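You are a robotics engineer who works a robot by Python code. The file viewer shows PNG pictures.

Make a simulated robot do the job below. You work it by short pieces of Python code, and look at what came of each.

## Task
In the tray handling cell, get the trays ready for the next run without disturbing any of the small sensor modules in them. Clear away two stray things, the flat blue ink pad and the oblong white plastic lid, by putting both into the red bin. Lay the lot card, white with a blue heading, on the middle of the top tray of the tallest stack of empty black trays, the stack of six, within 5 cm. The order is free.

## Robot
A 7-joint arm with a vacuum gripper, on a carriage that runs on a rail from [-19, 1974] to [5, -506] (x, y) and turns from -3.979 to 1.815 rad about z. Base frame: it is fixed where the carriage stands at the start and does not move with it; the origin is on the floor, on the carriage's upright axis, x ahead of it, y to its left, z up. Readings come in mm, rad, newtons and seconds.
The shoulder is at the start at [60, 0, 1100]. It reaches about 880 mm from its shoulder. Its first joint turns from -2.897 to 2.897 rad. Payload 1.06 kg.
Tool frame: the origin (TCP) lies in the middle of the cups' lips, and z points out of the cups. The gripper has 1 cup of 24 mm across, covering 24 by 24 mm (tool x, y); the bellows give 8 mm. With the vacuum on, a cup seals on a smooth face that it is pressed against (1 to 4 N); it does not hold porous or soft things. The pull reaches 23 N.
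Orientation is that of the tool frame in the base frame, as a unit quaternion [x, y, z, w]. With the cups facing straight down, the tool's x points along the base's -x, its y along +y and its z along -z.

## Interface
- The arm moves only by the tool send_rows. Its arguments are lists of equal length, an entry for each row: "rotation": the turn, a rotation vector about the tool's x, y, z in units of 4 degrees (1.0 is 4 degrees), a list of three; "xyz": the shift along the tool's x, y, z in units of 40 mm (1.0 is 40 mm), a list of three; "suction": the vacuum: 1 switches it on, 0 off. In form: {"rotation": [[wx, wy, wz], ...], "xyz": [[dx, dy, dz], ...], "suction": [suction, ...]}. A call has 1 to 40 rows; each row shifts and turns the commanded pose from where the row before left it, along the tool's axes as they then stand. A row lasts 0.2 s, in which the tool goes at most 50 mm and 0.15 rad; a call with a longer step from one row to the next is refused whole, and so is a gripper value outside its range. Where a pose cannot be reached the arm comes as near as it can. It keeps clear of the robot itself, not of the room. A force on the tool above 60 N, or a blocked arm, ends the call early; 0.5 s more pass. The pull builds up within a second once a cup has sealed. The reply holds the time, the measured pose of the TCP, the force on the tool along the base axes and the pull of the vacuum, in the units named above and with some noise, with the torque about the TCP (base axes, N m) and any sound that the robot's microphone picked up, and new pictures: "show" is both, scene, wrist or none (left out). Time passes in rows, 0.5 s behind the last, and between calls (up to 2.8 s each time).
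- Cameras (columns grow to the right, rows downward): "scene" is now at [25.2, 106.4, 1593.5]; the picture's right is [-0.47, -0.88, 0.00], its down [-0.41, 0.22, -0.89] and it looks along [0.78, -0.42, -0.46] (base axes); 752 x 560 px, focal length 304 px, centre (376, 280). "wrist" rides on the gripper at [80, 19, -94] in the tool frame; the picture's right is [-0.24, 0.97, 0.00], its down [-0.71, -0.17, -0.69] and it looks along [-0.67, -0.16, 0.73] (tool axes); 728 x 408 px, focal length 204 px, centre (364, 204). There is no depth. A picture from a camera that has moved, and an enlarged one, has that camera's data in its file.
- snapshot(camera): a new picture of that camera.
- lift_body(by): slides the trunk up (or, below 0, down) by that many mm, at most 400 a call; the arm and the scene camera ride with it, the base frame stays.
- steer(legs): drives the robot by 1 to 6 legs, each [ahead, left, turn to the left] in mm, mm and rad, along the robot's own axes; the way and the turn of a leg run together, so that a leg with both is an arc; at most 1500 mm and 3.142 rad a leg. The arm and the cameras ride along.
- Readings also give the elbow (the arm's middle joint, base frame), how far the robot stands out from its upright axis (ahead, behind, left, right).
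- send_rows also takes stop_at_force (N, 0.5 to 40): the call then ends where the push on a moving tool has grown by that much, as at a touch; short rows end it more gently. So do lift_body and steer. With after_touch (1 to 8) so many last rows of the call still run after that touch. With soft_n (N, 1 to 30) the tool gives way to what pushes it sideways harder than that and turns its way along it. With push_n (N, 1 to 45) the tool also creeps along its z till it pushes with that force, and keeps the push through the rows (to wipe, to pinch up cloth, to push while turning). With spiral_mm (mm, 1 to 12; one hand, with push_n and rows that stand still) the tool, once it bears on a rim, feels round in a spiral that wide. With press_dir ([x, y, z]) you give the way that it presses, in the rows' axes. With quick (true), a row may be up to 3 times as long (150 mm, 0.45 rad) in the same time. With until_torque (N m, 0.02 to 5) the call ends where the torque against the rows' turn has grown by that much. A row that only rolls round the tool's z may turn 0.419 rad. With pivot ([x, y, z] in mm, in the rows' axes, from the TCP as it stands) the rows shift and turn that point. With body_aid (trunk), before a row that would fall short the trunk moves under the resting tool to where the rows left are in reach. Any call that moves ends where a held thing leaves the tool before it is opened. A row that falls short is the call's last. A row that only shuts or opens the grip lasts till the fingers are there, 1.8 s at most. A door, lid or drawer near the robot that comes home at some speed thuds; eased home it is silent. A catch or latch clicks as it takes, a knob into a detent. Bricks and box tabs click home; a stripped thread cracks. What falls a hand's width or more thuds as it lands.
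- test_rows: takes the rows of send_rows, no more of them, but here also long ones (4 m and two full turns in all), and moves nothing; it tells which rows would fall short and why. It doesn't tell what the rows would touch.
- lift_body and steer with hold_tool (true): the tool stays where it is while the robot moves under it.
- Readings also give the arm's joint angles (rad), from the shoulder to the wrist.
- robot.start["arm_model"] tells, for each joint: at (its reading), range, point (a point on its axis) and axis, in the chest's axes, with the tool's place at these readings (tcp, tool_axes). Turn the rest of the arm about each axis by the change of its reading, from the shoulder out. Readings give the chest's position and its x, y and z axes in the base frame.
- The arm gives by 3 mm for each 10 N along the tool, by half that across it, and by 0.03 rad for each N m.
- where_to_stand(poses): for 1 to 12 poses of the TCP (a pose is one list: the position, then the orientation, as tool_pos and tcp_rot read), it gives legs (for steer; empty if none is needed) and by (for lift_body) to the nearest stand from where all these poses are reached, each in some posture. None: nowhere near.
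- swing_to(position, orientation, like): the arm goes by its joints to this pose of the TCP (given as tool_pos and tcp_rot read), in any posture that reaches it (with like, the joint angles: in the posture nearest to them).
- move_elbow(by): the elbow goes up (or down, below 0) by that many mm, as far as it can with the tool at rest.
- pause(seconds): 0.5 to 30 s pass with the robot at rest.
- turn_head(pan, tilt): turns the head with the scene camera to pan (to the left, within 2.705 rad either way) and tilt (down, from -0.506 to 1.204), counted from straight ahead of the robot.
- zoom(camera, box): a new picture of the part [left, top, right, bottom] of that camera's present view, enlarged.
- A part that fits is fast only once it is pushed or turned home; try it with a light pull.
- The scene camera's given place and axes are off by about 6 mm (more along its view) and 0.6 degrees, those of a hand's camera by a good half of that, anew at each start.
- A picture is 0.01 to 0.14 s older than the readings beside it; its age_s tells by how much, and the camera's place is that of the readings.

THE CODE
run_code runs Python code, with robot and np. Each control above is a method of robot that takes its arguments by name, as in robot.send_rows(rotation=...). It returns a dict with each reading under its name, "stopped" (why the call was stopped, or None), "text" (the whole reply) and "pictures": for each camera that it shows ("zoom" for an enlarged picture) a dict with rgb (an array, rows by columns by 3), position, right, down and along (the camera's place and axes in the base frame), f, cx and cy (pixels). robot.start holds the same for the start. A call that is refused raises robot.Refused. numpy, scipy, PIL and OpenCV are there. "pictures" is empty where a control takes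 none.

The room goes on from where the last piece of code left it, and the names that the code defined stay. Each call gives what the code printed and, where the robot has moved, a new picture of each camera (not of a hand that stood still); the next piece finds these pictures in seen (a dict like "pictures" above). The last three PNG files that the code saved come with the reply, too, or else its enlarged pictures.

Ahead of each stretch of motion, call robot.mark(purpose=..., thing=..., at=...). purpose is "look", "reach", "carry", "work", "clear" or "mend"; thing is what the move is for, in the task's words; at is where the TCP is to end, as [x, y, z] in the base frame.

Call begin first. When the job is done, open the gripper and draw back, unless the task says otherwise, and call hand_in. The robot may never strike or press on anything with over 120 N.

Request:
begin()

```text
The code runs in /workdir/runs/start0.
time_s: 0.0
tool_pos: [61.4, -380.6, 1267.1]
tcp_rot: [0.0, 1.0, 0.0, 0.0]
force: [0.1, 0.1, 0.3]
torque: [0.0, -0.02, 0.04]
pull: 0.2
joint angles: [1.557, -0.012, -0.007, 1.595, 0.0, 1.559, -1.566]
elbow: [62.2, -30.5, 1430.9]
trunk travel left (down, up): [-507.0, 83.0]
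robot x, y, heading: [2.9, -0.2, 0.005]
stands out: [219.0, 223.0, 2185.0, 717.0]
chest position: [-1.0, -0.8, 1099.1]
chest axes: [[1.0, 0.0, 0.0], [0.0, 1.0, 0.0], [0.0, 0.0, 1.0]]
head pan, tilt: [-0.489, 0.482]
at 0 s; pictures: scene, wrist
```

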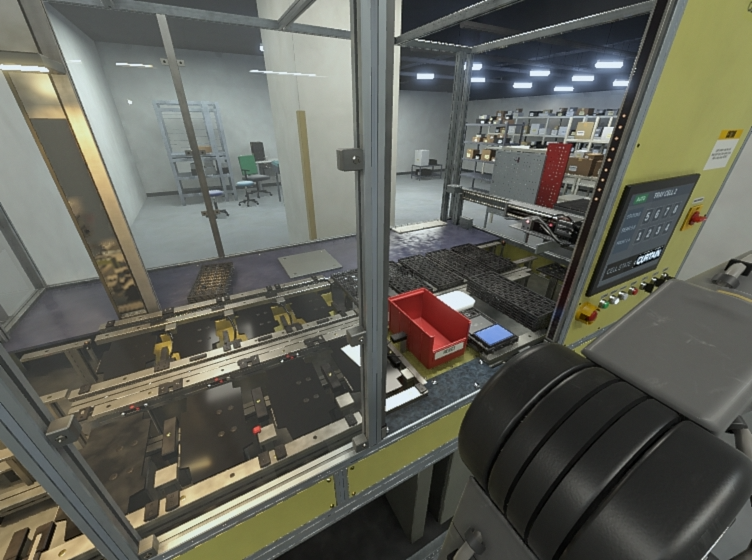

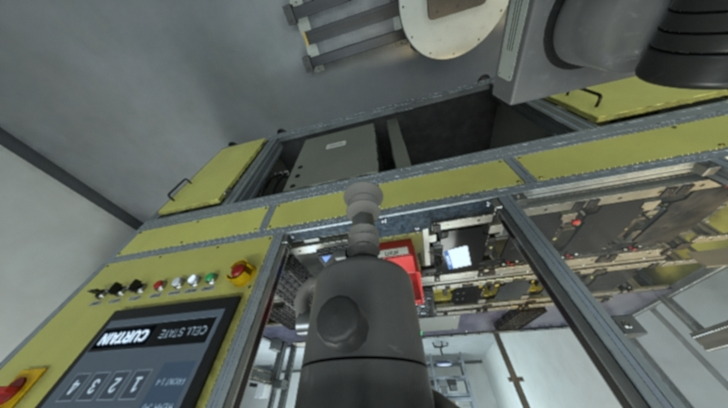

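```python
import json
s=robot.start
print({k:v for k,v in s.items() if k not in('pictures','text')})
for k,p in s['pictures'].items(): print(k,{a:b for a,b in p.items() if a!='rgb'})
z1=robot.zoom(camera='scene',box=[330,220,580,420])
z2=robot.zoom(camera='scene',box=[420,270,540,360])
z3=robot.zoom(camera='wrist',box=[260,190,540,350])
```

```text
{'stopped': None, 'time_s': 0.0, 'tool_pos': [61.4, -380.6, 1267.1], 'tcp_rot': [0.0, 1.0, 0.0, 0.0], 'force': [0.1, 0.1, 0.3], 'torque': [0.0, -0.02, 0.04], 'pull': 0.2, 'joint angles': [1.557, -0.012, -0.007, 1.595, 0.0, 1.559, -1.566], 'elbow': [62.2, -30.5, 1430.9], 'trunk travel left (down, up)': [-507.0, 83.0], 'robot x, y, heading': [2.9, -0.2, 0.005], 'stands out': [219.0, 223.0, 2185.0, 717.0], 'chest position': [-1.0, -0.8, 1099.1], 'chest axes': [[1.0, 0.0, 0.0], [0.0, 1.0, 0.0], [0.0, 0.0, 1.0]], 'head pan, tilt': [-0.489, 0.482], 'arm_model': {'at': [1.55718, -0.01187, -0.00768, 1.59541, -0.00017, 1.55806, -1.56504], 'range': [[-2.86234, 2.86234], [-1.46608, 2.05949], [-2.56563, 2.56563], [0.03491, 2.56563], [-2.86234, 2.86234], [-2.00713, 2.00713], [-3.00197, 3.00197]], 'point': [[60.0, 0.0, -163.7], [60.0, 0.0, 0.0], [60.0, 1.2, 99.4], [60.2, -33.1, 331.8], [60.8, -144.8, 367.3], [62.2, -381.1, 364.3], [62.2, -381.1, 294.3]], 'axis': [[0.0, 0.0, -1.0], [0.9999, 0.0135, 0.0], [-0.0002, 0.0119, 0.9999], [1.0, 0.0058, 0.0001], [0.0058, -0.9999, -0.0128], [1.0, 0.0058, -0.0001], [-0.0001, 0.0, -1.0]], 'slides': [False, False, False, False, False, False, False], 'tcp': [62.2, -381.1, 166.3], 'tool_axes': [[-1.0, 0.0, 0.0001], [0.0, 1.0, 0.0], [-0.0001, 0.0, -1.0]]}}
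scene {'position': array([  25.2,  106.4, 1593.5]), 'right': array([-0.4699, -0.8827,  0.    ]), 'down': array([-0.4086,  0.2176, -0.8864]), 'along': array([ 0.7824, -0.4166, -0.4629]), 'f': 304.0, 'cx': 376.0, 'cy': 280.0, 'age_s': 0.065}
wrist {'position': array([ -18.2, -362.4, 1361.6]), 'right': array([0.2367, 0.9715, 0.    ]), 'down': array([ 0.7079, -0.1726,  0.6849]), 'along': array([ 0.6654, -0.1621, -0.7287]), 'f': 203.5, 'cx': 364.0, 'cy': 204.0, 'age_s': 0.084}
at 0 s; pictures: 002_zoom.png, 003_zoom.png, 004_zoom.png
```

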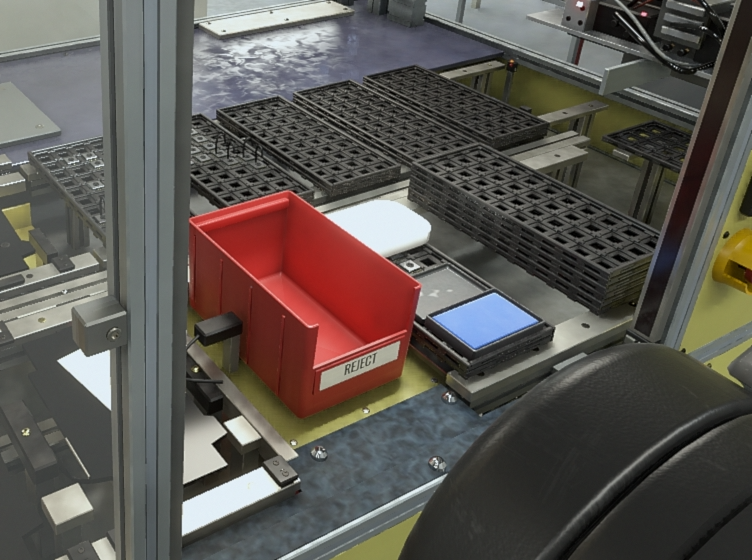

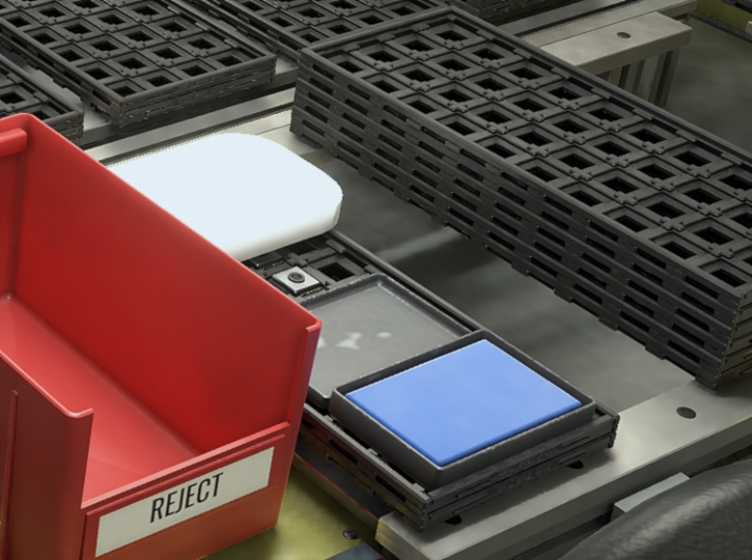

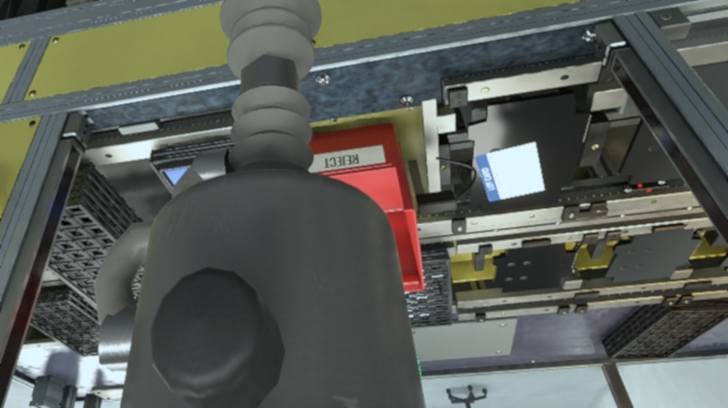

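```python
import pickle, os
from PIL import Image
PICS={}
def keep(name,p):
    PICS[name]=p
    return p
def zoom(name,cam,box):
    r=robot.zoom(camera=cam,box=box)
    p=r['pictures']['zoom']; PICS[name]=p
    print(name,{a:(np.round(b,4).tolist()) for a,b in p.items() if a!='rgb'})
    return p
def ray(p,u,v):
    if isinstance(p,str): p=PICS[p]
    d=np.array(p['along'])+np.array(p['right'])*(u-p['cx'])/p['f']+np.array(p['down'])*(v-p['cy'])/p['f']
    return np.array(p['position'],float),d/np.linalg.norm(d)
def onz(p,u,v,z):
    o,d=ray(p,u,v); return o+d*(z-o[2])/d[2]
def tri(*obs):
    A=np.zeros((3,3));b=np.zeros(3);R=[]
    for p,u,v in obs:
        o,d=ray(p,u,v);M=np.eye(3)-np.outer(d,d);A+=M;b+=M@o;R.append((o,M))
    x=np.linalg.solve(A,b)
    return np.round(x,1),[round(float(np.linalg.norm(M@(x-o))),1) for o,M in R]
def proj(p,X):
    if isinstance(p,str): p=PICS[p]
    d=np.array(X,float)-p['position'];z=d@p['along']
    return np.array([p['cx']+p['f']*(d@p['right'])/z,p['cy']+p['f']*(d@p['down'])/z])
keep('s0',s['pictures']['scene']);keep('w0',s['pictures']['wrist'])
keep('s0a',z1['pictures']['zoom']);keep('s0b',z2['pictures']['zoom']);keep('w0a',z3['pictures']['zoom'])
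zoom('s0c','scene',[330,320,455,413])
zoom('s0d','scene',[380,0,752,277])
zoom('w0b','wrist',[370,205,510,285])
```

```text
s0c {'position': [25.2, 106.4, 1593.5], 'right': [-0.4699, -0.8827, 0.0], 'down': [-0.4086, 0.2176, -0.8864], 'along': [0.7824, -0.4166, -0.4629], 'f': 1828.8, 'cx': 276.7, 'cy': -240.4, 'age_s': 0.065}
s0d {'position': [25.2, 106.4, 1593.5], 'right': [-0.4699, -0.8827, 0.0], 'down': [-0.4086, 0.2176, -0.8864], 'along': [0.7824, -0.4166, -0.4629], 'f': 614.5, 'cx': -8.1, 'cy': 566.0, 'age_s': 0.065}
w0b {'position': [-18.2, -362.4, 1361.6], 'right': [0.2367, 0.9715, 0.0], 'down': [0.7079, -0.1726, 0.6849], 'along': [0.6654, -0.1621, -0.7287], 'f': 1038.0, 'cx': -23.6, 'cy': -5.1, 'age_s': 0.084}
at 0 s; pictures: 005_zoom.png, 006_zoom.png, 007_zoom.png
```

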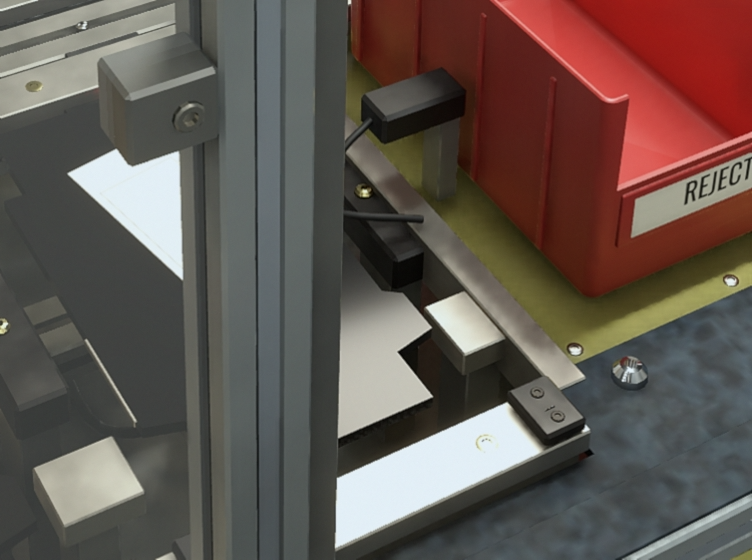

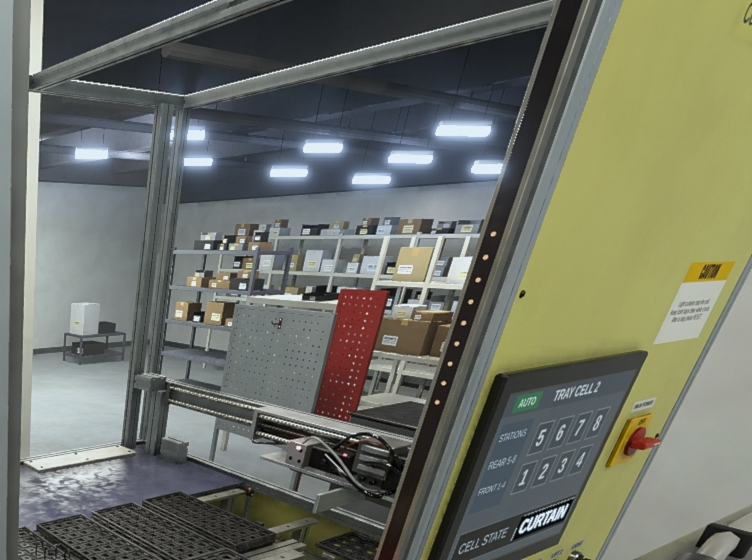

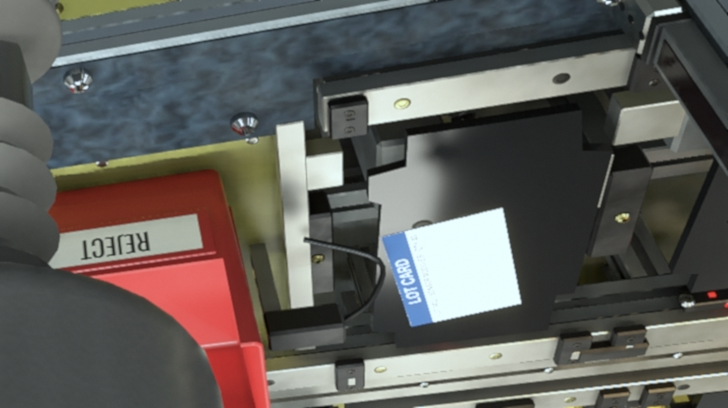

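```python
print('screw',tri(('s0c',630,372),('w0b',245,125)))
print('bin corner low',tri(('s0c',592,295),('w0b',216,171)))
print('card far left corner',tri(('s0c',68,174),('w0b',521,304)))
print('rail screw',tri(('s0c',486,442),('w0b',402,103)))
print('label tl',tri(('s0c',635,198),('w0b',203,248)))
print('post left base',tri(('s0',377,445),('w0',503,200)))
zoom('s0e','scene',[680,110,752,180])
zoom('s0f','scene',[440,300,520,360])
```

```text
screw (array([ 485.7, -320.4,  963.7]), [0.5, 0.5])
bin corner low (array([ 540. , -340.5,  954.5]), [0.1, 0.1])
card far left corner (array([ 720.8, -143.2,  973.2]), [0.7, 0.7])
rail screw (array([ 474.4, -233.9,  974.5]), [0.1, 0.1])
label tl (array([ 536.4, -357.3, 1011.1]), [0.3, 0.3])
post left base (array([401.5, -96.3, 970.3]), [6.7, 6.7])
s0e {'position': [25.2, 106.4, 1593.5], 'right': [-0.4699, -0.8827, 0.0], 'down': [-0.4086, 0.2176, -0.8864], 'along': [0.7824, -0.4166, -0.4629], 'f': 2431.9, 'cx': -2256.0, 'cy': 1360.0, 'age_s': 0.065}
s0f {'position': [25.2, 106.4, 1593.5], 'right': [-0.4699, -0.8827, 0.0], 'down': [-0.4086, 0.2176, -0.8864], 'along': [0.7824, -0.4166, -0.4629], 'f': 2837.3, 'cx': -594.7, 'cy': -186.7, 'age_s': 0.065}
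at 0 s; pictures: 008_zoom.png, 009_zoom.png
```

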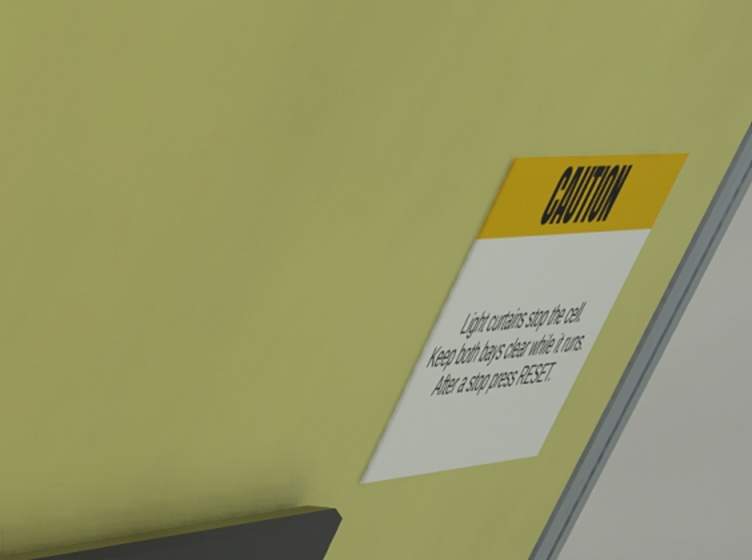

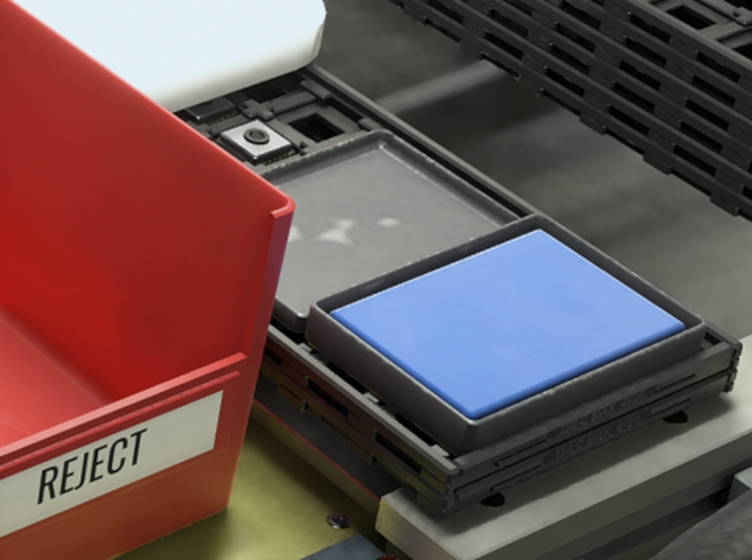

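```python
for n,p,u,v,z in [('pad','s0f',510,320,1005),('padlid','s0f',370,225,995),('lid','s0b',230,190,1010),('stack nl','s0a',603,277,1025),('stack fl','s0a',410,168,1025),('stack fr','s0a',483,146,1025),('card','w0b',453,268,973),('rpost','s0a',640,340,965),('rpost2','s0a',680,345,965),
 ('bin fl','s0a',191,218,1075),('bin fr','s0a',290,191,1075),('bin nl','s0a',315,326,1075),('bin nr','s0a',420,287,1075)]:
    print(n,onz(p,u,v,z).round())
print(onz('w0a',85,130,965),onz('w0a',610,45,965))
q=[0,1,0,0]
print(robot.where_to_stand(poses=[[540,-580,1005]+q,[760,-580,1010]+q,[660,-190,973]+q,[660,-780,1025]+q,[660,-420,1200]+q,[760,-580,1200]+q]))
```

```text
pad [ 524. -577. 1005.]
padlid [ 595. -587.  995.]
lid [ 729. -603. 1010.]
stack nl [ 501. -735. 1025.]
stack fl [ 813. -730. 1025.]
stack fr [ 816. -879. 1025.]
card [ 662. -193.  973.]
rpost [ 448. -751.  965.]
rpost2 [ 421. -783.  965.]
bin fl [ 769. -338. 1075.]
bin fr [ 767. -480. 1075.]
bin nl [ 536. -342. 1075.]
bin nr [ 537. -478. 1075.]
[ 446.9153127  -719.36854652  965.        ] [ 442.45916062 -103.8090733   965.        ]
{'stopped': None, 'text': 'legs: None\nby: None', 'legs': None, 'by': None, 'pictures': {}}
at 0 s; pictures: scene, wrist
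```

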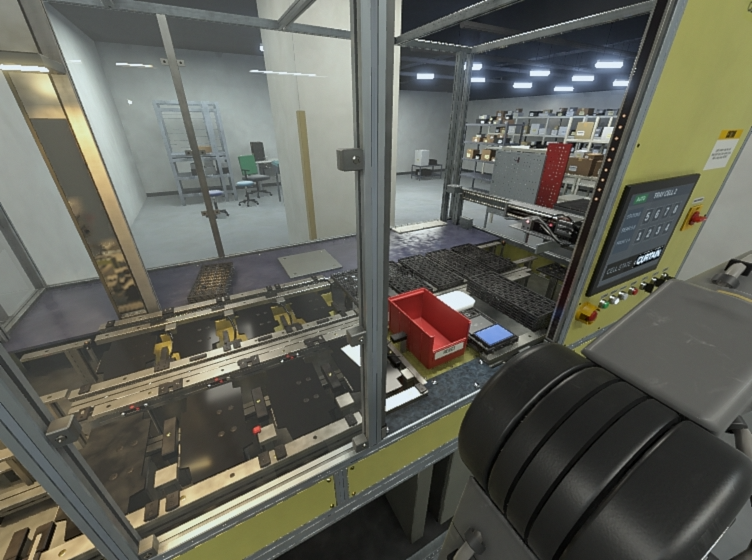

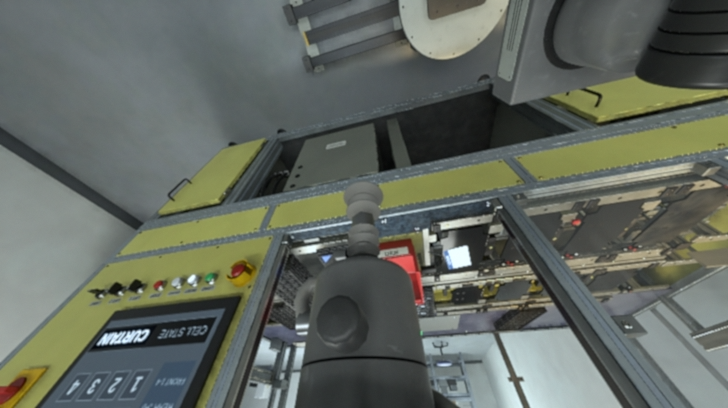

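```python
zoom('s0g','scene',[500,275,600,350])
zoom('w0c','wrist',[250,215,350,271])
zoom('s0h','scene',[455,250,545,317])
```

```text
s0g {'position': [25.2, 106.4, 1593.5], 'right': [-0.4699, -0.8827, 0.0], 'down': [-0.4086, 0.2176, -0.8864], 'along': [0.7824, -0.4166, -0.4629], 'f': 2269.8, 'cx': -923.2, 'cy': 37.3, 'age_s': 0.065}
w0c {'position': [-18.2, -362.4, 1361.6], 'right': [0.2367, 0.9715, 0.0], 'down': [0.7079, -0.1726, 0.6849], 'along': [0.6654, -0.1621, -0.7287], 'f': 1481.6, 'cx': 829.9, 'cy': -79.9, 'age_s': 0.084}
s0h {'position': [25.2, 106.4, 1593.5], 'right': [-0.4699, -0.8827, 0.0], 'down': [-0.4086, 0.2176, -0.8864], 'along': [0.7824, -0.4166, -0.4629], 'f': 2540.0, 'cx': -660.1, 'cy': 250.8, 'age_s': 0.065}
at 0 s; pictures: 012_zoom.png, 013_zoom.png, 014_zoom.png
```

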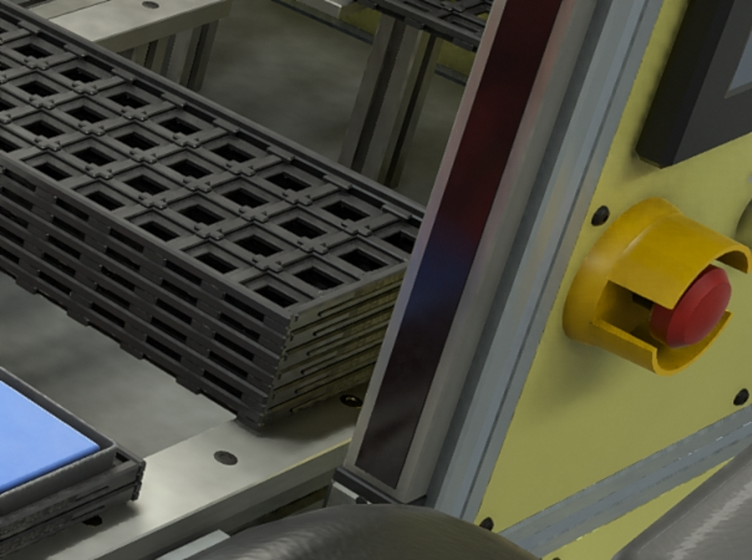

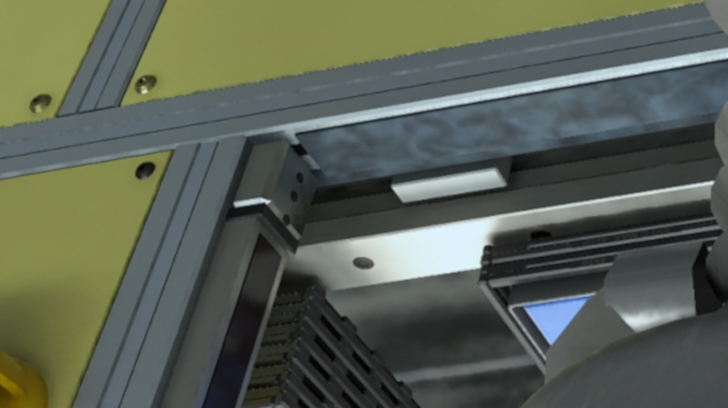

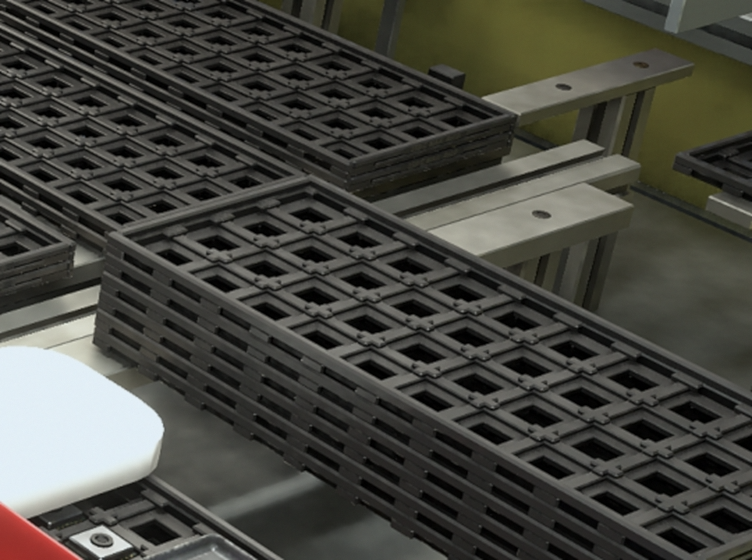

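```python
print('hole',tri(('s0g',226,458),('w0c',363,263)))
print('curtain rear',tri(('s0g',341,466),('w0c',298,240)))
print('curtain front',tri(('s0g',403,504),('w0c',264,209)))
print('panel screw',tri(('s0g',486,524),('w0c',145,171)))
print('stack low nl',tri(('s0g',260,426),('w0c',316,281)))
print('pad nr',tri(('s0f',686,326),('w0c',523,305)))
print('tray nr',tri(('s0g',143,462),('w0c',480,282)))
from scipy.spatial.transform import Rotation as Rot
AM=s['arm_model']
def fk(q,chest=(0,0,0),CA=np.eye(3)):
    R=np.eye(3);t=np.zeros(3);pts=[]
    for i in range(7):
        p=np.array(AM['point'][i]);a=np.array(AM['axis'][i]);a/=np.linalg.norm(a)
        pts.append(R@p+t)
        Ri=Rot.from_rotvec(a*(q[i]-AM['at'][i])).as_matrix()
        t=t+R@(p-Ri@p);R=R@Ri
    tcp=R@np.array(AM['tcp'])+t
    Rt=R@np.array(AM['tool_axes']).T
    return CA@tcp+chest,CA@Rt,np.array(pts)@CA.T+chest
print(fk(s['joint angles'],s['chest position']))
```

```text
hole (array([ 485.1, -701. ,  979.9]), [1.3, 1.3])
curtain rear (array([ 440.2, -705.5, 1000.9]), [2.2, 2.2])
curtain front (array([ 412.5, -704.9, 1002.9]), [0.7, 0.7])
panel screw (array([ 408.7, -766.8,  973.5]), [1.0, 1.0])
stack low nl (array([ 488.1, -724.9,  985. ]), [0.2, 0.2])
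pad nr (array([ 491.5, -622.1, 1009.7]), [1.1, 1.1])
tray nr (array([ 483.6, -640.3, 1000.6]), [0.9, 0.9])
(array([  61.56163976, -381.75779075, 1265.59227398]), array([[-9.99998351e-01, -1.81779530e-03,  6.01409223e-05],
       [-1.81777105e-03,  9.99998267e-01,  4.00906421e-04],
       [-6.08695839e-05,  4.00796433e-04, -9.99999923e-01]]), array([[ 5.90000000e+01, -8.00000000e-01,  9.35400000e+02],
       [ 5.90000000e+01, -8.00000000e-01,  1.09910000e+03],
       [ 5.89996072e+01,  4.12920761e-01,  1.19849984e+03],
       [ 5.92305708e+01, -3.38566525e+01,  1.43090430e+03],
       [ 5.99267500e+01, -1.45536905e+02,  1.46646463e+03],
       [ 6.15299319e+01, -3.81837199e+02,  1.46359226e+03],
       [ 6.15411417e+01, -3.81809130e+02,  1.39359226e+03]]))
at 0 s; pictures: none, as the robot has not moved
```

```python
def brief(r):
    global last
    last=r
    print({k:r[k] for k in r if k not in('pictures','text','arm_model','chest axes','stands out')})
robot.mark(purpose='reach',thing='the tray cell opening with the ink pad, lid and lot card',at=[66,-880,1347])
r=robot.steer(legs=[[5,-500,0]]);brief(r)
r=robot.lift_body(by=80);brief(r)
robot.mark(purpose='look',thing='ink pad, lid, lot card, bin and tray stacks',at=r['tool_pos'])
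r=robot.turn_head(pan=-0.15,tilt=0.80);brief(r)
print(r['text'])
keep('s1',r['pictures']['scene'])
```

```text
{'stopped': None, 'time_s': 3.1, 'tool_pos': [65.7, -880.4, 1266.0], 'tcp_rot': [0.001, 1.0, 0.0, 0.0], 'force': [0.0, 0.8, -0.3], 'torque': [0.01, 0.02, -0.01], 'pull': 0.1, 'joint angles': [1.557, -0.012, -0.007, 1.595, 0.0, 1.559, -1.566], 'elbow': [65.1, -530.5, 1434.2], 'trunk travel left (down, up)': [-507.0, 83.0], 'robot x, y, heading': [4.0, -498.9, -0.006], 'chest position': [5.5, -497.6, 1100.3], 'head pan, tilt': [-0.489, 0.482]}
{'stopped': None, 'time_s': 4.7, 'tool_pos': [65.3, -879.9, 1344.8], 'tcp_rot': [0.001, 1.0, 0.0, 0.0], 'force': [-0.1, -0.5, 0.4], 'torque': [0.04, 0.0, -0.01], 'pull': 0.1, 'joint angles': [1.58, -0.012, 0.014, 1.599, 0.0, 1.557, -1.566], 'elbow': [65.6, -532.6, 1513.9], 'trunk travel left (down, up)': [-587.0, 3.0], 'robot x, y, heading': [4.0, -499.4, -0.006], 'chest position': [5.0, -498.4, 1180.3], 'head pan, tilt': [-0.489, 0.482]}
{'stopped': None, 'time_s': 5.9, 'tool_pos': [65.4, -880.0, 1345.1], 'tcp_rot': [0.001, 1.0, 0.0, 0.0], 'force': [-0.5, 0.0, 0.8], 'torque': [-0.02, 0.03, -0.01], 'pull': 0.0, 'joint angles': [1.58, -0.012, 0.014, 1.597, 0.0, 1.557, -1.566], 'elbow': [65.6, -532.6, 1513.9], 'trunk travel left (down, up)': [-587.0, 3.0], 'robot x, y, heading': [4.0, -499.4, -0.006], 'chest position': [5.0, -498.4, 1180.3], 'head pan, tilt': [-0.152, 0.801]}
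time_s: 5.9
tool_pos: [65.4, -880.0, 1345.1]
tcp_rot: [0.001, 1.0, 0.0, 0.0]
force: [-0.5, 0.0, 0.8]
torque: [-0.02, 0.03, -0.01]
pull: 0.0
joint angles: [1.58, -0.012, 0.014, 1.597, 0.0, 1.557, -1.566]
elbow: [65.6, -532.6, 1513.9]
trunk travel left (down, up): [-587.0, 3.0]
robot x, y, heading: [4.0, -499.4, -0.006]
stands out: [218.0, 223.0, 2684.0, 419.0]
chest position: [5.0, -498.4, 1180.3]
chest axes: [[1.0, -0.0032, 0.0], [0.0032, 1.0, 0.0], [0.0, 0.0, 1.0]]
head pan, tilt: [-0.152, 0.801]
at 6 s; pictures: scene, wrist
```

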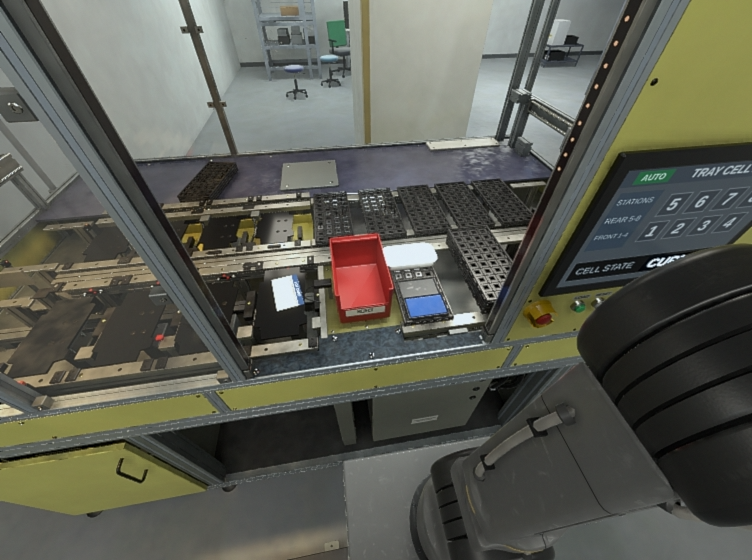

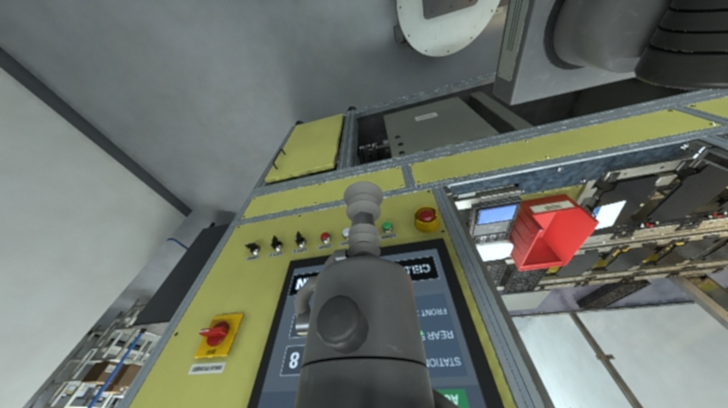

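```python
keep('w1',seen['wrist'])
zoom('s1a','scene',[355,236,480,329])
zoom('s1b','scene',[240,255,340,330])
zoom('s1c','scene',[420,220,550,317])
```

```text
s1a {'position': [29.0, -359.7, 1644.6], 'right': [-0.1545, -0.988, 0.0], 'down': [-0.709, 0.1109, -0.6964], 'along': [0.6881, -0.1076, -0.7176], 'f': 1828.8, 'cx': 126.3, 'cy': 265.0, 'age_s': 0.064}
s1b {'position': [29.0, -359.7, 1644.6], 'right': [-0.1545, -0.988, 0.0], 'down': [-0.709, 0.1109, -0.6964], 'along': [0.6881, -0.1076, -0.7176], 'f': 2269.8, 'cx': 1018.1, 'cy': 186.7, 'age_s': 0.064}
s1c {'position': [29.0, -359.7, 1644.6], 'right': [-0.1545, -0.988, 0.0], 'down': [-0.709, 0.1109, -0.6964], 'along': [0.6881, -0.1076, -0.7176], 'f': 1755.0, 'cx': -253.3, 'cy': 346.4, 'age_s': 0.064}
at 6 s; pictures: 019_zoom.png, 020_zoom.png, 021_zoom.png
```

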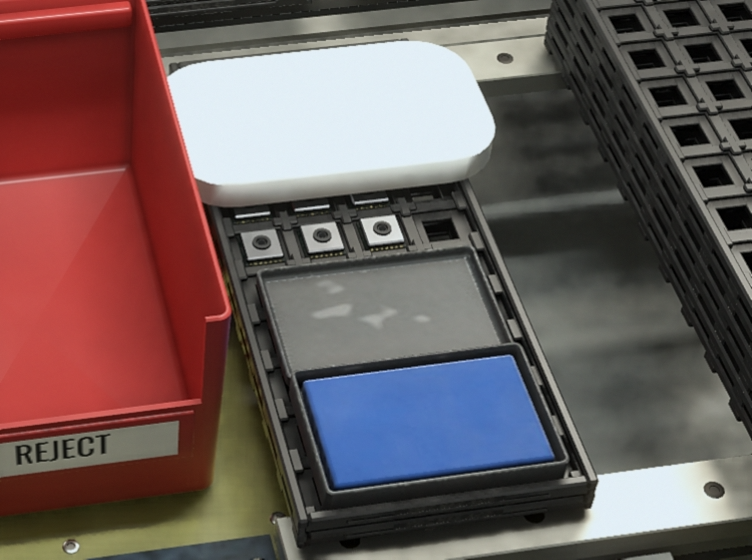

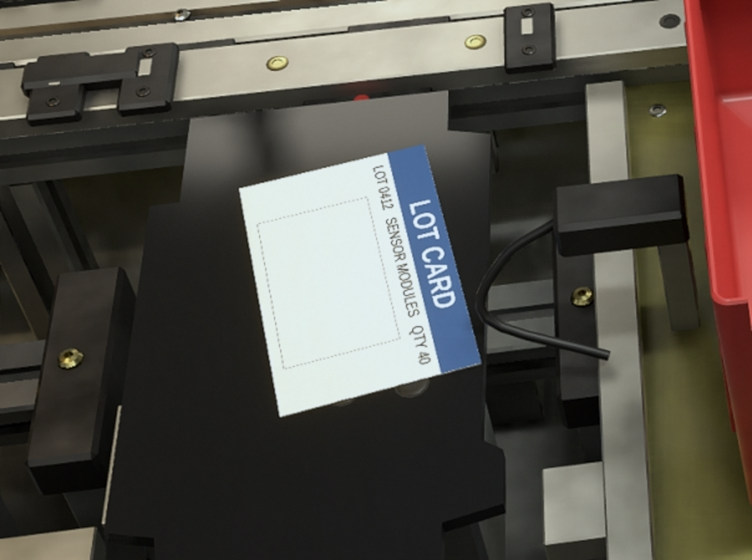

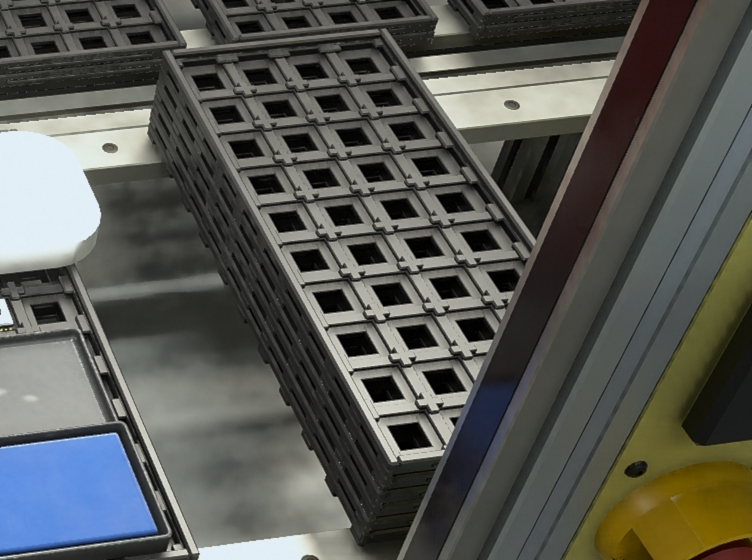

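```python
zoom('s1d','scene',[295,228,430,329])
zoom('s1e','scene',[385,165,545,284])
zoom('w1a','wrist',[440,185,590,269])
```

```text
s1d {'position': [29.0, -359.7, 1644.6], 'right': [-0.1545, -0.988, 0.0], 'down': [-0.709, 0.1109, -0.6964], 'along': [0.6881, -0.1076, -0.7176], 'f': 1685.5, 'cx': 450.9, 'cy': 288.3, 'age_s': 0.064}
s1e {'position': [29.0, -359.7, 1644.6], 'right': [-0.1545, -0.988, 0.0], 'down': [-0.709, 0.1109, -0.6964], 'along': [0.6881, -0.1076, -0.7176], 'f': 1428.8, 'cx': -42.3, 'cy': 540.9, 'age_s': 0.064}
w1a {'position': [-13.0, -859.7, 1439.6], 'right': [0.2375, 0.9714, 0.0003], 'down': [0.707, -0.1731, 0.6858], 'along': [0.6661, -0.1627, -0.7279], 'f': 987.8, 'cx': -368.9, 'cy': 92.4, 'age_s': 0.083}
at 6 s; pictures: 022_zoom.png, 023_zoom.png, 024_zoom.png
```

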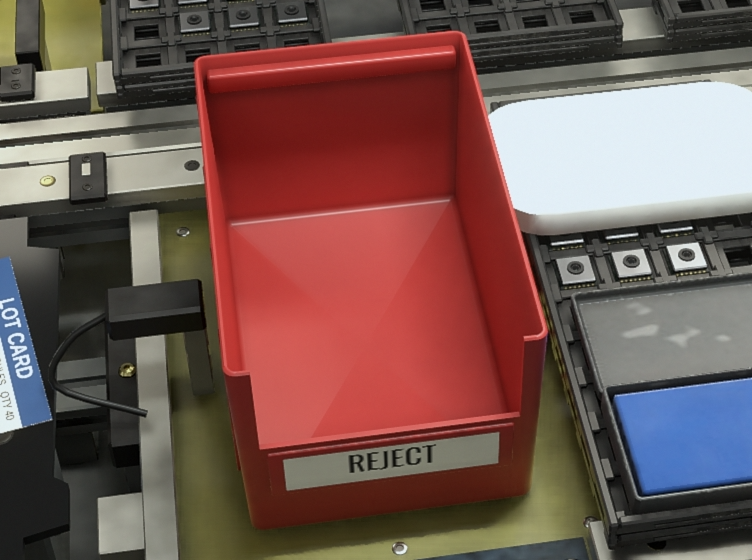

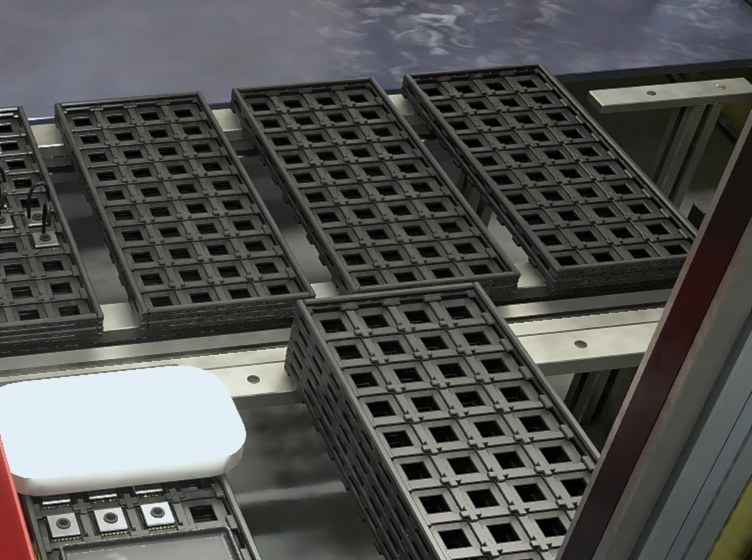

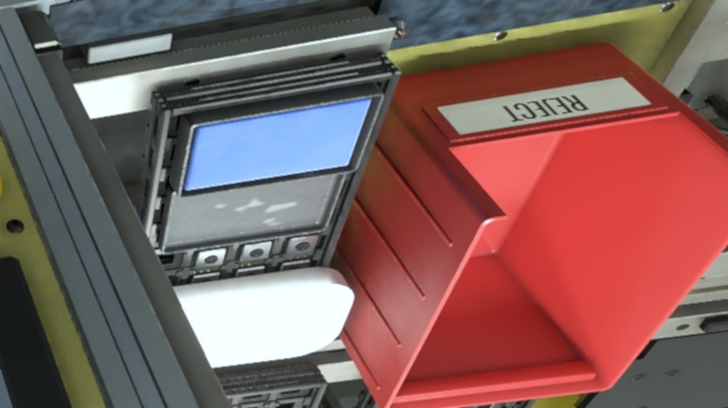

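```python
OBS={
'pad_nr':[('s0f',686,326),('w0c',523,305),('s1a',555,459),('w1a',196,127)],
'pad_nl':[('s0f',473,417),('s1a',333,489),('w1a',372,98)],
'pad_fl':[('s0f',331,312),('s1a',303,381),('w1a',348,165)],
'pad_fr':[('s0f',540,229),('s1a',512,355),('w1a',185,190)],
'plid_fr':[('s0f',383,129),('s1a',472,247),('w1a',161,252)],
'plid_fl':[('s1a',257,272),('w1a',326,232)],
'mod3':[('s0f',256,133),('s1a',382,227),('w1a',211,260)],
'mod1':[('s1a',262,241),('w1a',302,246)],
'bin_nr':[('s0f',292,204),('s1d',545,335),('w1a',487,220)],
'bin_fr':[('s0b',27,114),('s1d',465,32),('w1a',389,405)],
'bin_fl':[('s1d',196,58),('w1a',612,389),('s0a',189,219)],
'bin_nl':[('s0c',610,101),('s1d',226,374)],
'bin_low_nl':[('s0c',592,295),('w0b',216,171),('s1d',254,528),('w1a',609,43)],
'bin_low_nr':[('s0f',227,511),('s1d',528,493)],
'label_tl':[('s0c',635,198),('w0b',203,248),('s1d',283,460),('w1a',651,104)],
'label_tr':[('s0f',223,389),('s1d',499,432),('w1a',460,134)],
'label_br':[('s0f',215,448),('s1d',498,463),('w1a',438,107)],
'card_fl':[('s0c',68,174),('w0b',521,304),('s1b',239,188)],
'card_fr':[('w0b',411,326),('s1b',424,145)],
'card_nr':[('w0b',383,236),('s1b',481,364)],
'card_nl':[('w0b',503,208),('s1b',279,416)],
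'hole':[('s0g',226,458),('w0c',363,263),('s1a',714,489)],
'hole2':[('s0h',541,214),('s1c',512,104)],
'hole3':[('s0h',563,87),('s1e',651,93)],
'st_fl':[('s0h',106,234),('s1c',165,51)],
'st_fr':[('s0h',310,174),('s1c',386,29)],
'st_nl':[('s0g',290,313),('s1c',392,466)],
'st_low_nl':[('s0g',260,426),('w0c',316,281),('s1c',359,543)],
'pscrew':[('s0g',600,215),('s1c',636,469),('w1a',15,226)],
'dscrew':[('s0c',731,281),('s1d',400,548),('w1a',501,36),('w0b',102,164)],
'gscrew':[('s0c',363,190),('s1b',582,296),('w0b',318,258)],
'sensor_nl':[('s0c',386,116),('s1b',560,229)],
}
from scipy.optimize import least_squares
def corr(name,c):
    p=dict(PICS[name]) if isinstance(name,str) else dict(name[1]); 
    kind=name[0]
    e=c[:6] if kind=='s' else c[6:12]
    R=np.array([p['right'],p['down'],p['along']]).T
    p['position']=np.array(p['position'])+R@e[:3]
    R2=R@Rot.from_rotvec(e[3:6]).as_matrix()
    p['right'],p['down'],p['along']=R2.T
    return p
def ba(verbose=True):
    global CAL,PT
    names=list(OBS);X0=np.array([tri(*OBS[n])[0] for n in names])
    sig=np.array([4,4,6,.007,.007,.007,2.5,2.5,3.5,.004,.004,.004])
    def f(x):
        c=x[:12];X=x[12:].reshape(-1,3);res=list(c/sig);cache={}
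        for n,P in zip(names,X):
            for pn,u,v in OBS[n]:
                if pn not in cache: cache[pn]=corr(pn,c)
                p=cache[pn];d=np.linalg.norm(P-p['position'])
                sg=np.hypot(1.0,p['f']*0.9/d)
                res+=list((proj(p,P)-[u,v])/sg)
        return np.array(res)
    so=least_squares(f,np.r_[np.zeros(12),X0.ravel()],loss='soft_l1',x_scale=np.r_[sig,np.ones(X0.size)*3])
    CAL=so.x[:12];PT=dict(zip(names,so.x[12:].reshape(-1,3)))
    print('cal',CAL.round(4),'rms',np.sqrt(np.mean(so.fun**2)))
    if verbose:
        for n in names: print(n,PT[n].round(1),tri(*[(corr(a,CAL),u,v) for a,u,v in OBS[n]])[1])
ba()
def C(n): return corr(n,CAL)
```

```text
cal [-4.590e-01 -8.589e-01  7.480e-02  8.000e-04 -1.700e-03 -7.000e-04
 -6.337e-01  6.751e-01  9.610e-01 -5.000e-04  3.900e-03  1.700e-03] rms 7.632621772721973
pad_nr [ 494.  -621.3 1009.8] [0.3, 0.2, 0.2, 0.5]
pad_nl [ 492.4 -521.9 1010.7] [0.5, 0.9, 0.6]
pad_fl [ 553.7 -521.5 1010.9] [0.3, 0.2, 0.2]
pad_fr [ 554.9 -620.2 1010.5] [0.3, 0.1, 0.2]
plid_fr [ 631.3 -624.2 1004.7] [0.5, 0.2, 0.5]
plid_fl [ 629.9 -516.1 1006.7] [0.9, 0.9]
mod3 [ 655.6 -585.3 1000.8] [0.4, 0.1, 0.3]
mod1 [ 654.7 -523.8 1000.4] [0.4, 0.4]
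bin_nr [ 541.6 -481.4 1074.7] [0.5, 0.4, 0.5]
bin_fr [ 768.6 -477.5 1076.5] [2.2, 4.0, 4.9]
bin_fl [ 768.3 -333.  1077.2] [0.5, 0.4, 0.2]
bin_nl [ 539.  -335.6 1076.1] [0.1, 0.1]
bin_low_nl [ 543.3 -339.6  953.7] [1.0, 0.4, 1.2, 0.9]
bin_low_nr [ 545.  -478.8  950. ] [0.8, 0.8]
label_tl [ 538.4 -356.4 1011.5] [0.3, 0.3, 0.3, 0.2]
label_tr [ 538.9 -461.2 1011.7] [0.1, 0.0, 0.1]
label_br [ 538.2 -461.1  988.3] [0.1, 0.1, 0.1]
card_fl [ 721.8 -141.5  975.2] [0.7, 0.6, 0.2]
card_fr [ 735.5 -216.3  975.4] [0.3, 0.3]
card_nr [ 611.5 -240.2  974.9] [0.7, 0.7]
card_nl [ 597.7 -166.   974.8] [0.1, 0.1]
hole [ 487.3 -699.5  980.4] [0.3, 0.6, 0.6]
hole2 [ 686.5 -864.9 1073.4] [2.8, 2.8]
hole3 [ 730.2 -922.6 1108.3] [51.4, 51.4]
st_fl [ 808.6 -722.7 1040. ] [0.2, 0.2]
st_fr [ 807.1 -855.2 1042.1] [0.5, 0.5]
st_nl [ 491.  -722.9 1044.4] [1.4, 1.4]
st_low_nl [ 490.4 -723.3  985.7] [0.9, 1.1, 0.7]
pscrew [ 409.9 -764.4 1127. ] [0.2, 0.2, 0.1]
dscrew [ 521.4 -409.   951.6] [0.5, 0.2, 0.3, 0.3]
gscrew [ 655.8 -277.8  958.4] [0.4, 0.1, 0.4]
sensor_nl [ 635.1 -277.6 1020.8] [0.7, 0.7]
at 6 s; pictures: none, as the robot has not moved
```

```python
del OBS['hole2'],OBS['hole3']
OBS['bin_fr']=OBS['bin_fr'][:2]
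ba()
zoom('s1f','scene',[376,230,446,282])
zoom('w1b','wrist',[465,232,525,266])
zoom('s1g','scene',[388,272,458,324])
```

```text
cal [-1.8816e+00 -4.0470e-01 -2.1080e-01 -6.0000e-04 -2.0000e-04 -7.0000e-04
 -4.0970e-01 -7.8400e-02  1.0152e+00  1.1000e-03  3.6000e-03  1.4000e-03] rms 0.3822451174331149
pad_nr [ 492.9 -621.1 1008.4] [0.5, 0.1, 0.1, 0.4]
pad_nl [ 491.3 -521.6 1009.2] [0.5, 0.8, 0.5]
pad_fl [ 552.7 -521.2 1009.4] [0.4, 0.3, 0.2]
pad_fr [ 553.7 -619.9 1009. ] [0.4, 0.3, 0.2]
plid_fr [ 630.2 -624.  1003.1] [0.4, 0.3, 0.5]
plid_fl [ 628.8 -515.9 1005.2] [0.8, 0.8]
mod3 [ 654.5 -585.1  999.2] [0.3, 0.2, 0.4]
mod1 [ 653.7 -523.6  998.8] [0.6, 0.6]
bin_nr [ 540.8 -481.  1073.2] [0.5, 0.4, 0.6]
bin_fr [ 775.  -482.1 1070.2] [0.1, 0.1]
bin_fl [ 767.5 -332.7 1075.4] [0.6, 0.5, 0.3]
bin_nl [ 538.3 -335.1 1074.7] [0.0, 0.0]
bin_low_nl [ 542.3 -339.2  952.1] [0.9, 0.3, 1.2, 0.9]
bin_low_nr [ 544.  -478.5  948.3] [0.9, 0.9]
label_tl [ 537.5 -356.  1009.9] [0.3, 0.2, 0.2, 0.2]
label_tr [ 537.9 -460.8 1010.1] [0.0, 0.1, 0.1]
label_br [ 537.2 -460.7  986.8] [0.1, 0.2, 0.1]
card_fl [ 721.2 -141.1  973.2] [0.6, 0.5, 0.1]
card_fr [ 735.2 -215.9  973.2] [0.3, 0.3]
card_nr [ 611.  -239.7  973. ] [0.7, 0.7]
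card_nl [ 597.2 -165.5  972.8] [0.1, 0.1]
hole [ 486.  -699.2  979. ] [0.5, 0.5, 0.6]
st_fl [ 807.7 -722.9 1038.1] [0.0, 0.0]
st_fr [ 806.2 -855.7 1040.2] [0.3, 0.3]
st_nl [ 489.8 -722.9 1042.9] [1.2, 1.2]
st_low_nl [ 489.1 -723.   984.3] [0.8, 1.0, 0.7]
pscrew [ 408.7 -764.2 1125.8] [0.1, 0.3, 0.2]
dscrew [ 520.3 -408.6  950.1] [0.6, 0.2, 0.3, 0.4]
gscrew [ 655.2 -277.5  956.5] [0.4, 0.1, 0.4]
sensor_nl [ 634.4 -277.2 1019.1] [0.7, 0.7]
s1f {'position': [29.0, -359.7, 1644.6], 'right': [-0.1545, -0.988, 0.0], 'down': [-0.709, 0.1109, -0.6964], 'along': [0.6881, -0.1076, -0.7176], 'f': 3265.8, 'cx': 0.0, 'cy': 537.8, 'age_s': 0.064}
w1b {'position': [-13.0, -859.7, 1439.6], 'right': [0.2375, 0.9714, 0.0003], 'down': [0.707, -0.1731, 0.6858], 'along': [0.6661, -0.1627, -0.7279], 'f': 2442.3, 'cx': -1208.0, 'cy': -336.0, 'age_s': 0.083}
s1g {'position': [29.0, -359.7, 1644.6], 'right': [-0.1545, -0.988, 0.0], 'down': [-0.709, 0.1109, -0.6964], 'along': [0.6881, -0.1076, -0.7176], 'f': 3265.8, 'cx': -128.9, 'cy': 86.6, 'age_s': 0.064}
at 6 s; pictures: 025_zoom.png, 026_zoom.png, 027_zoom.png
```

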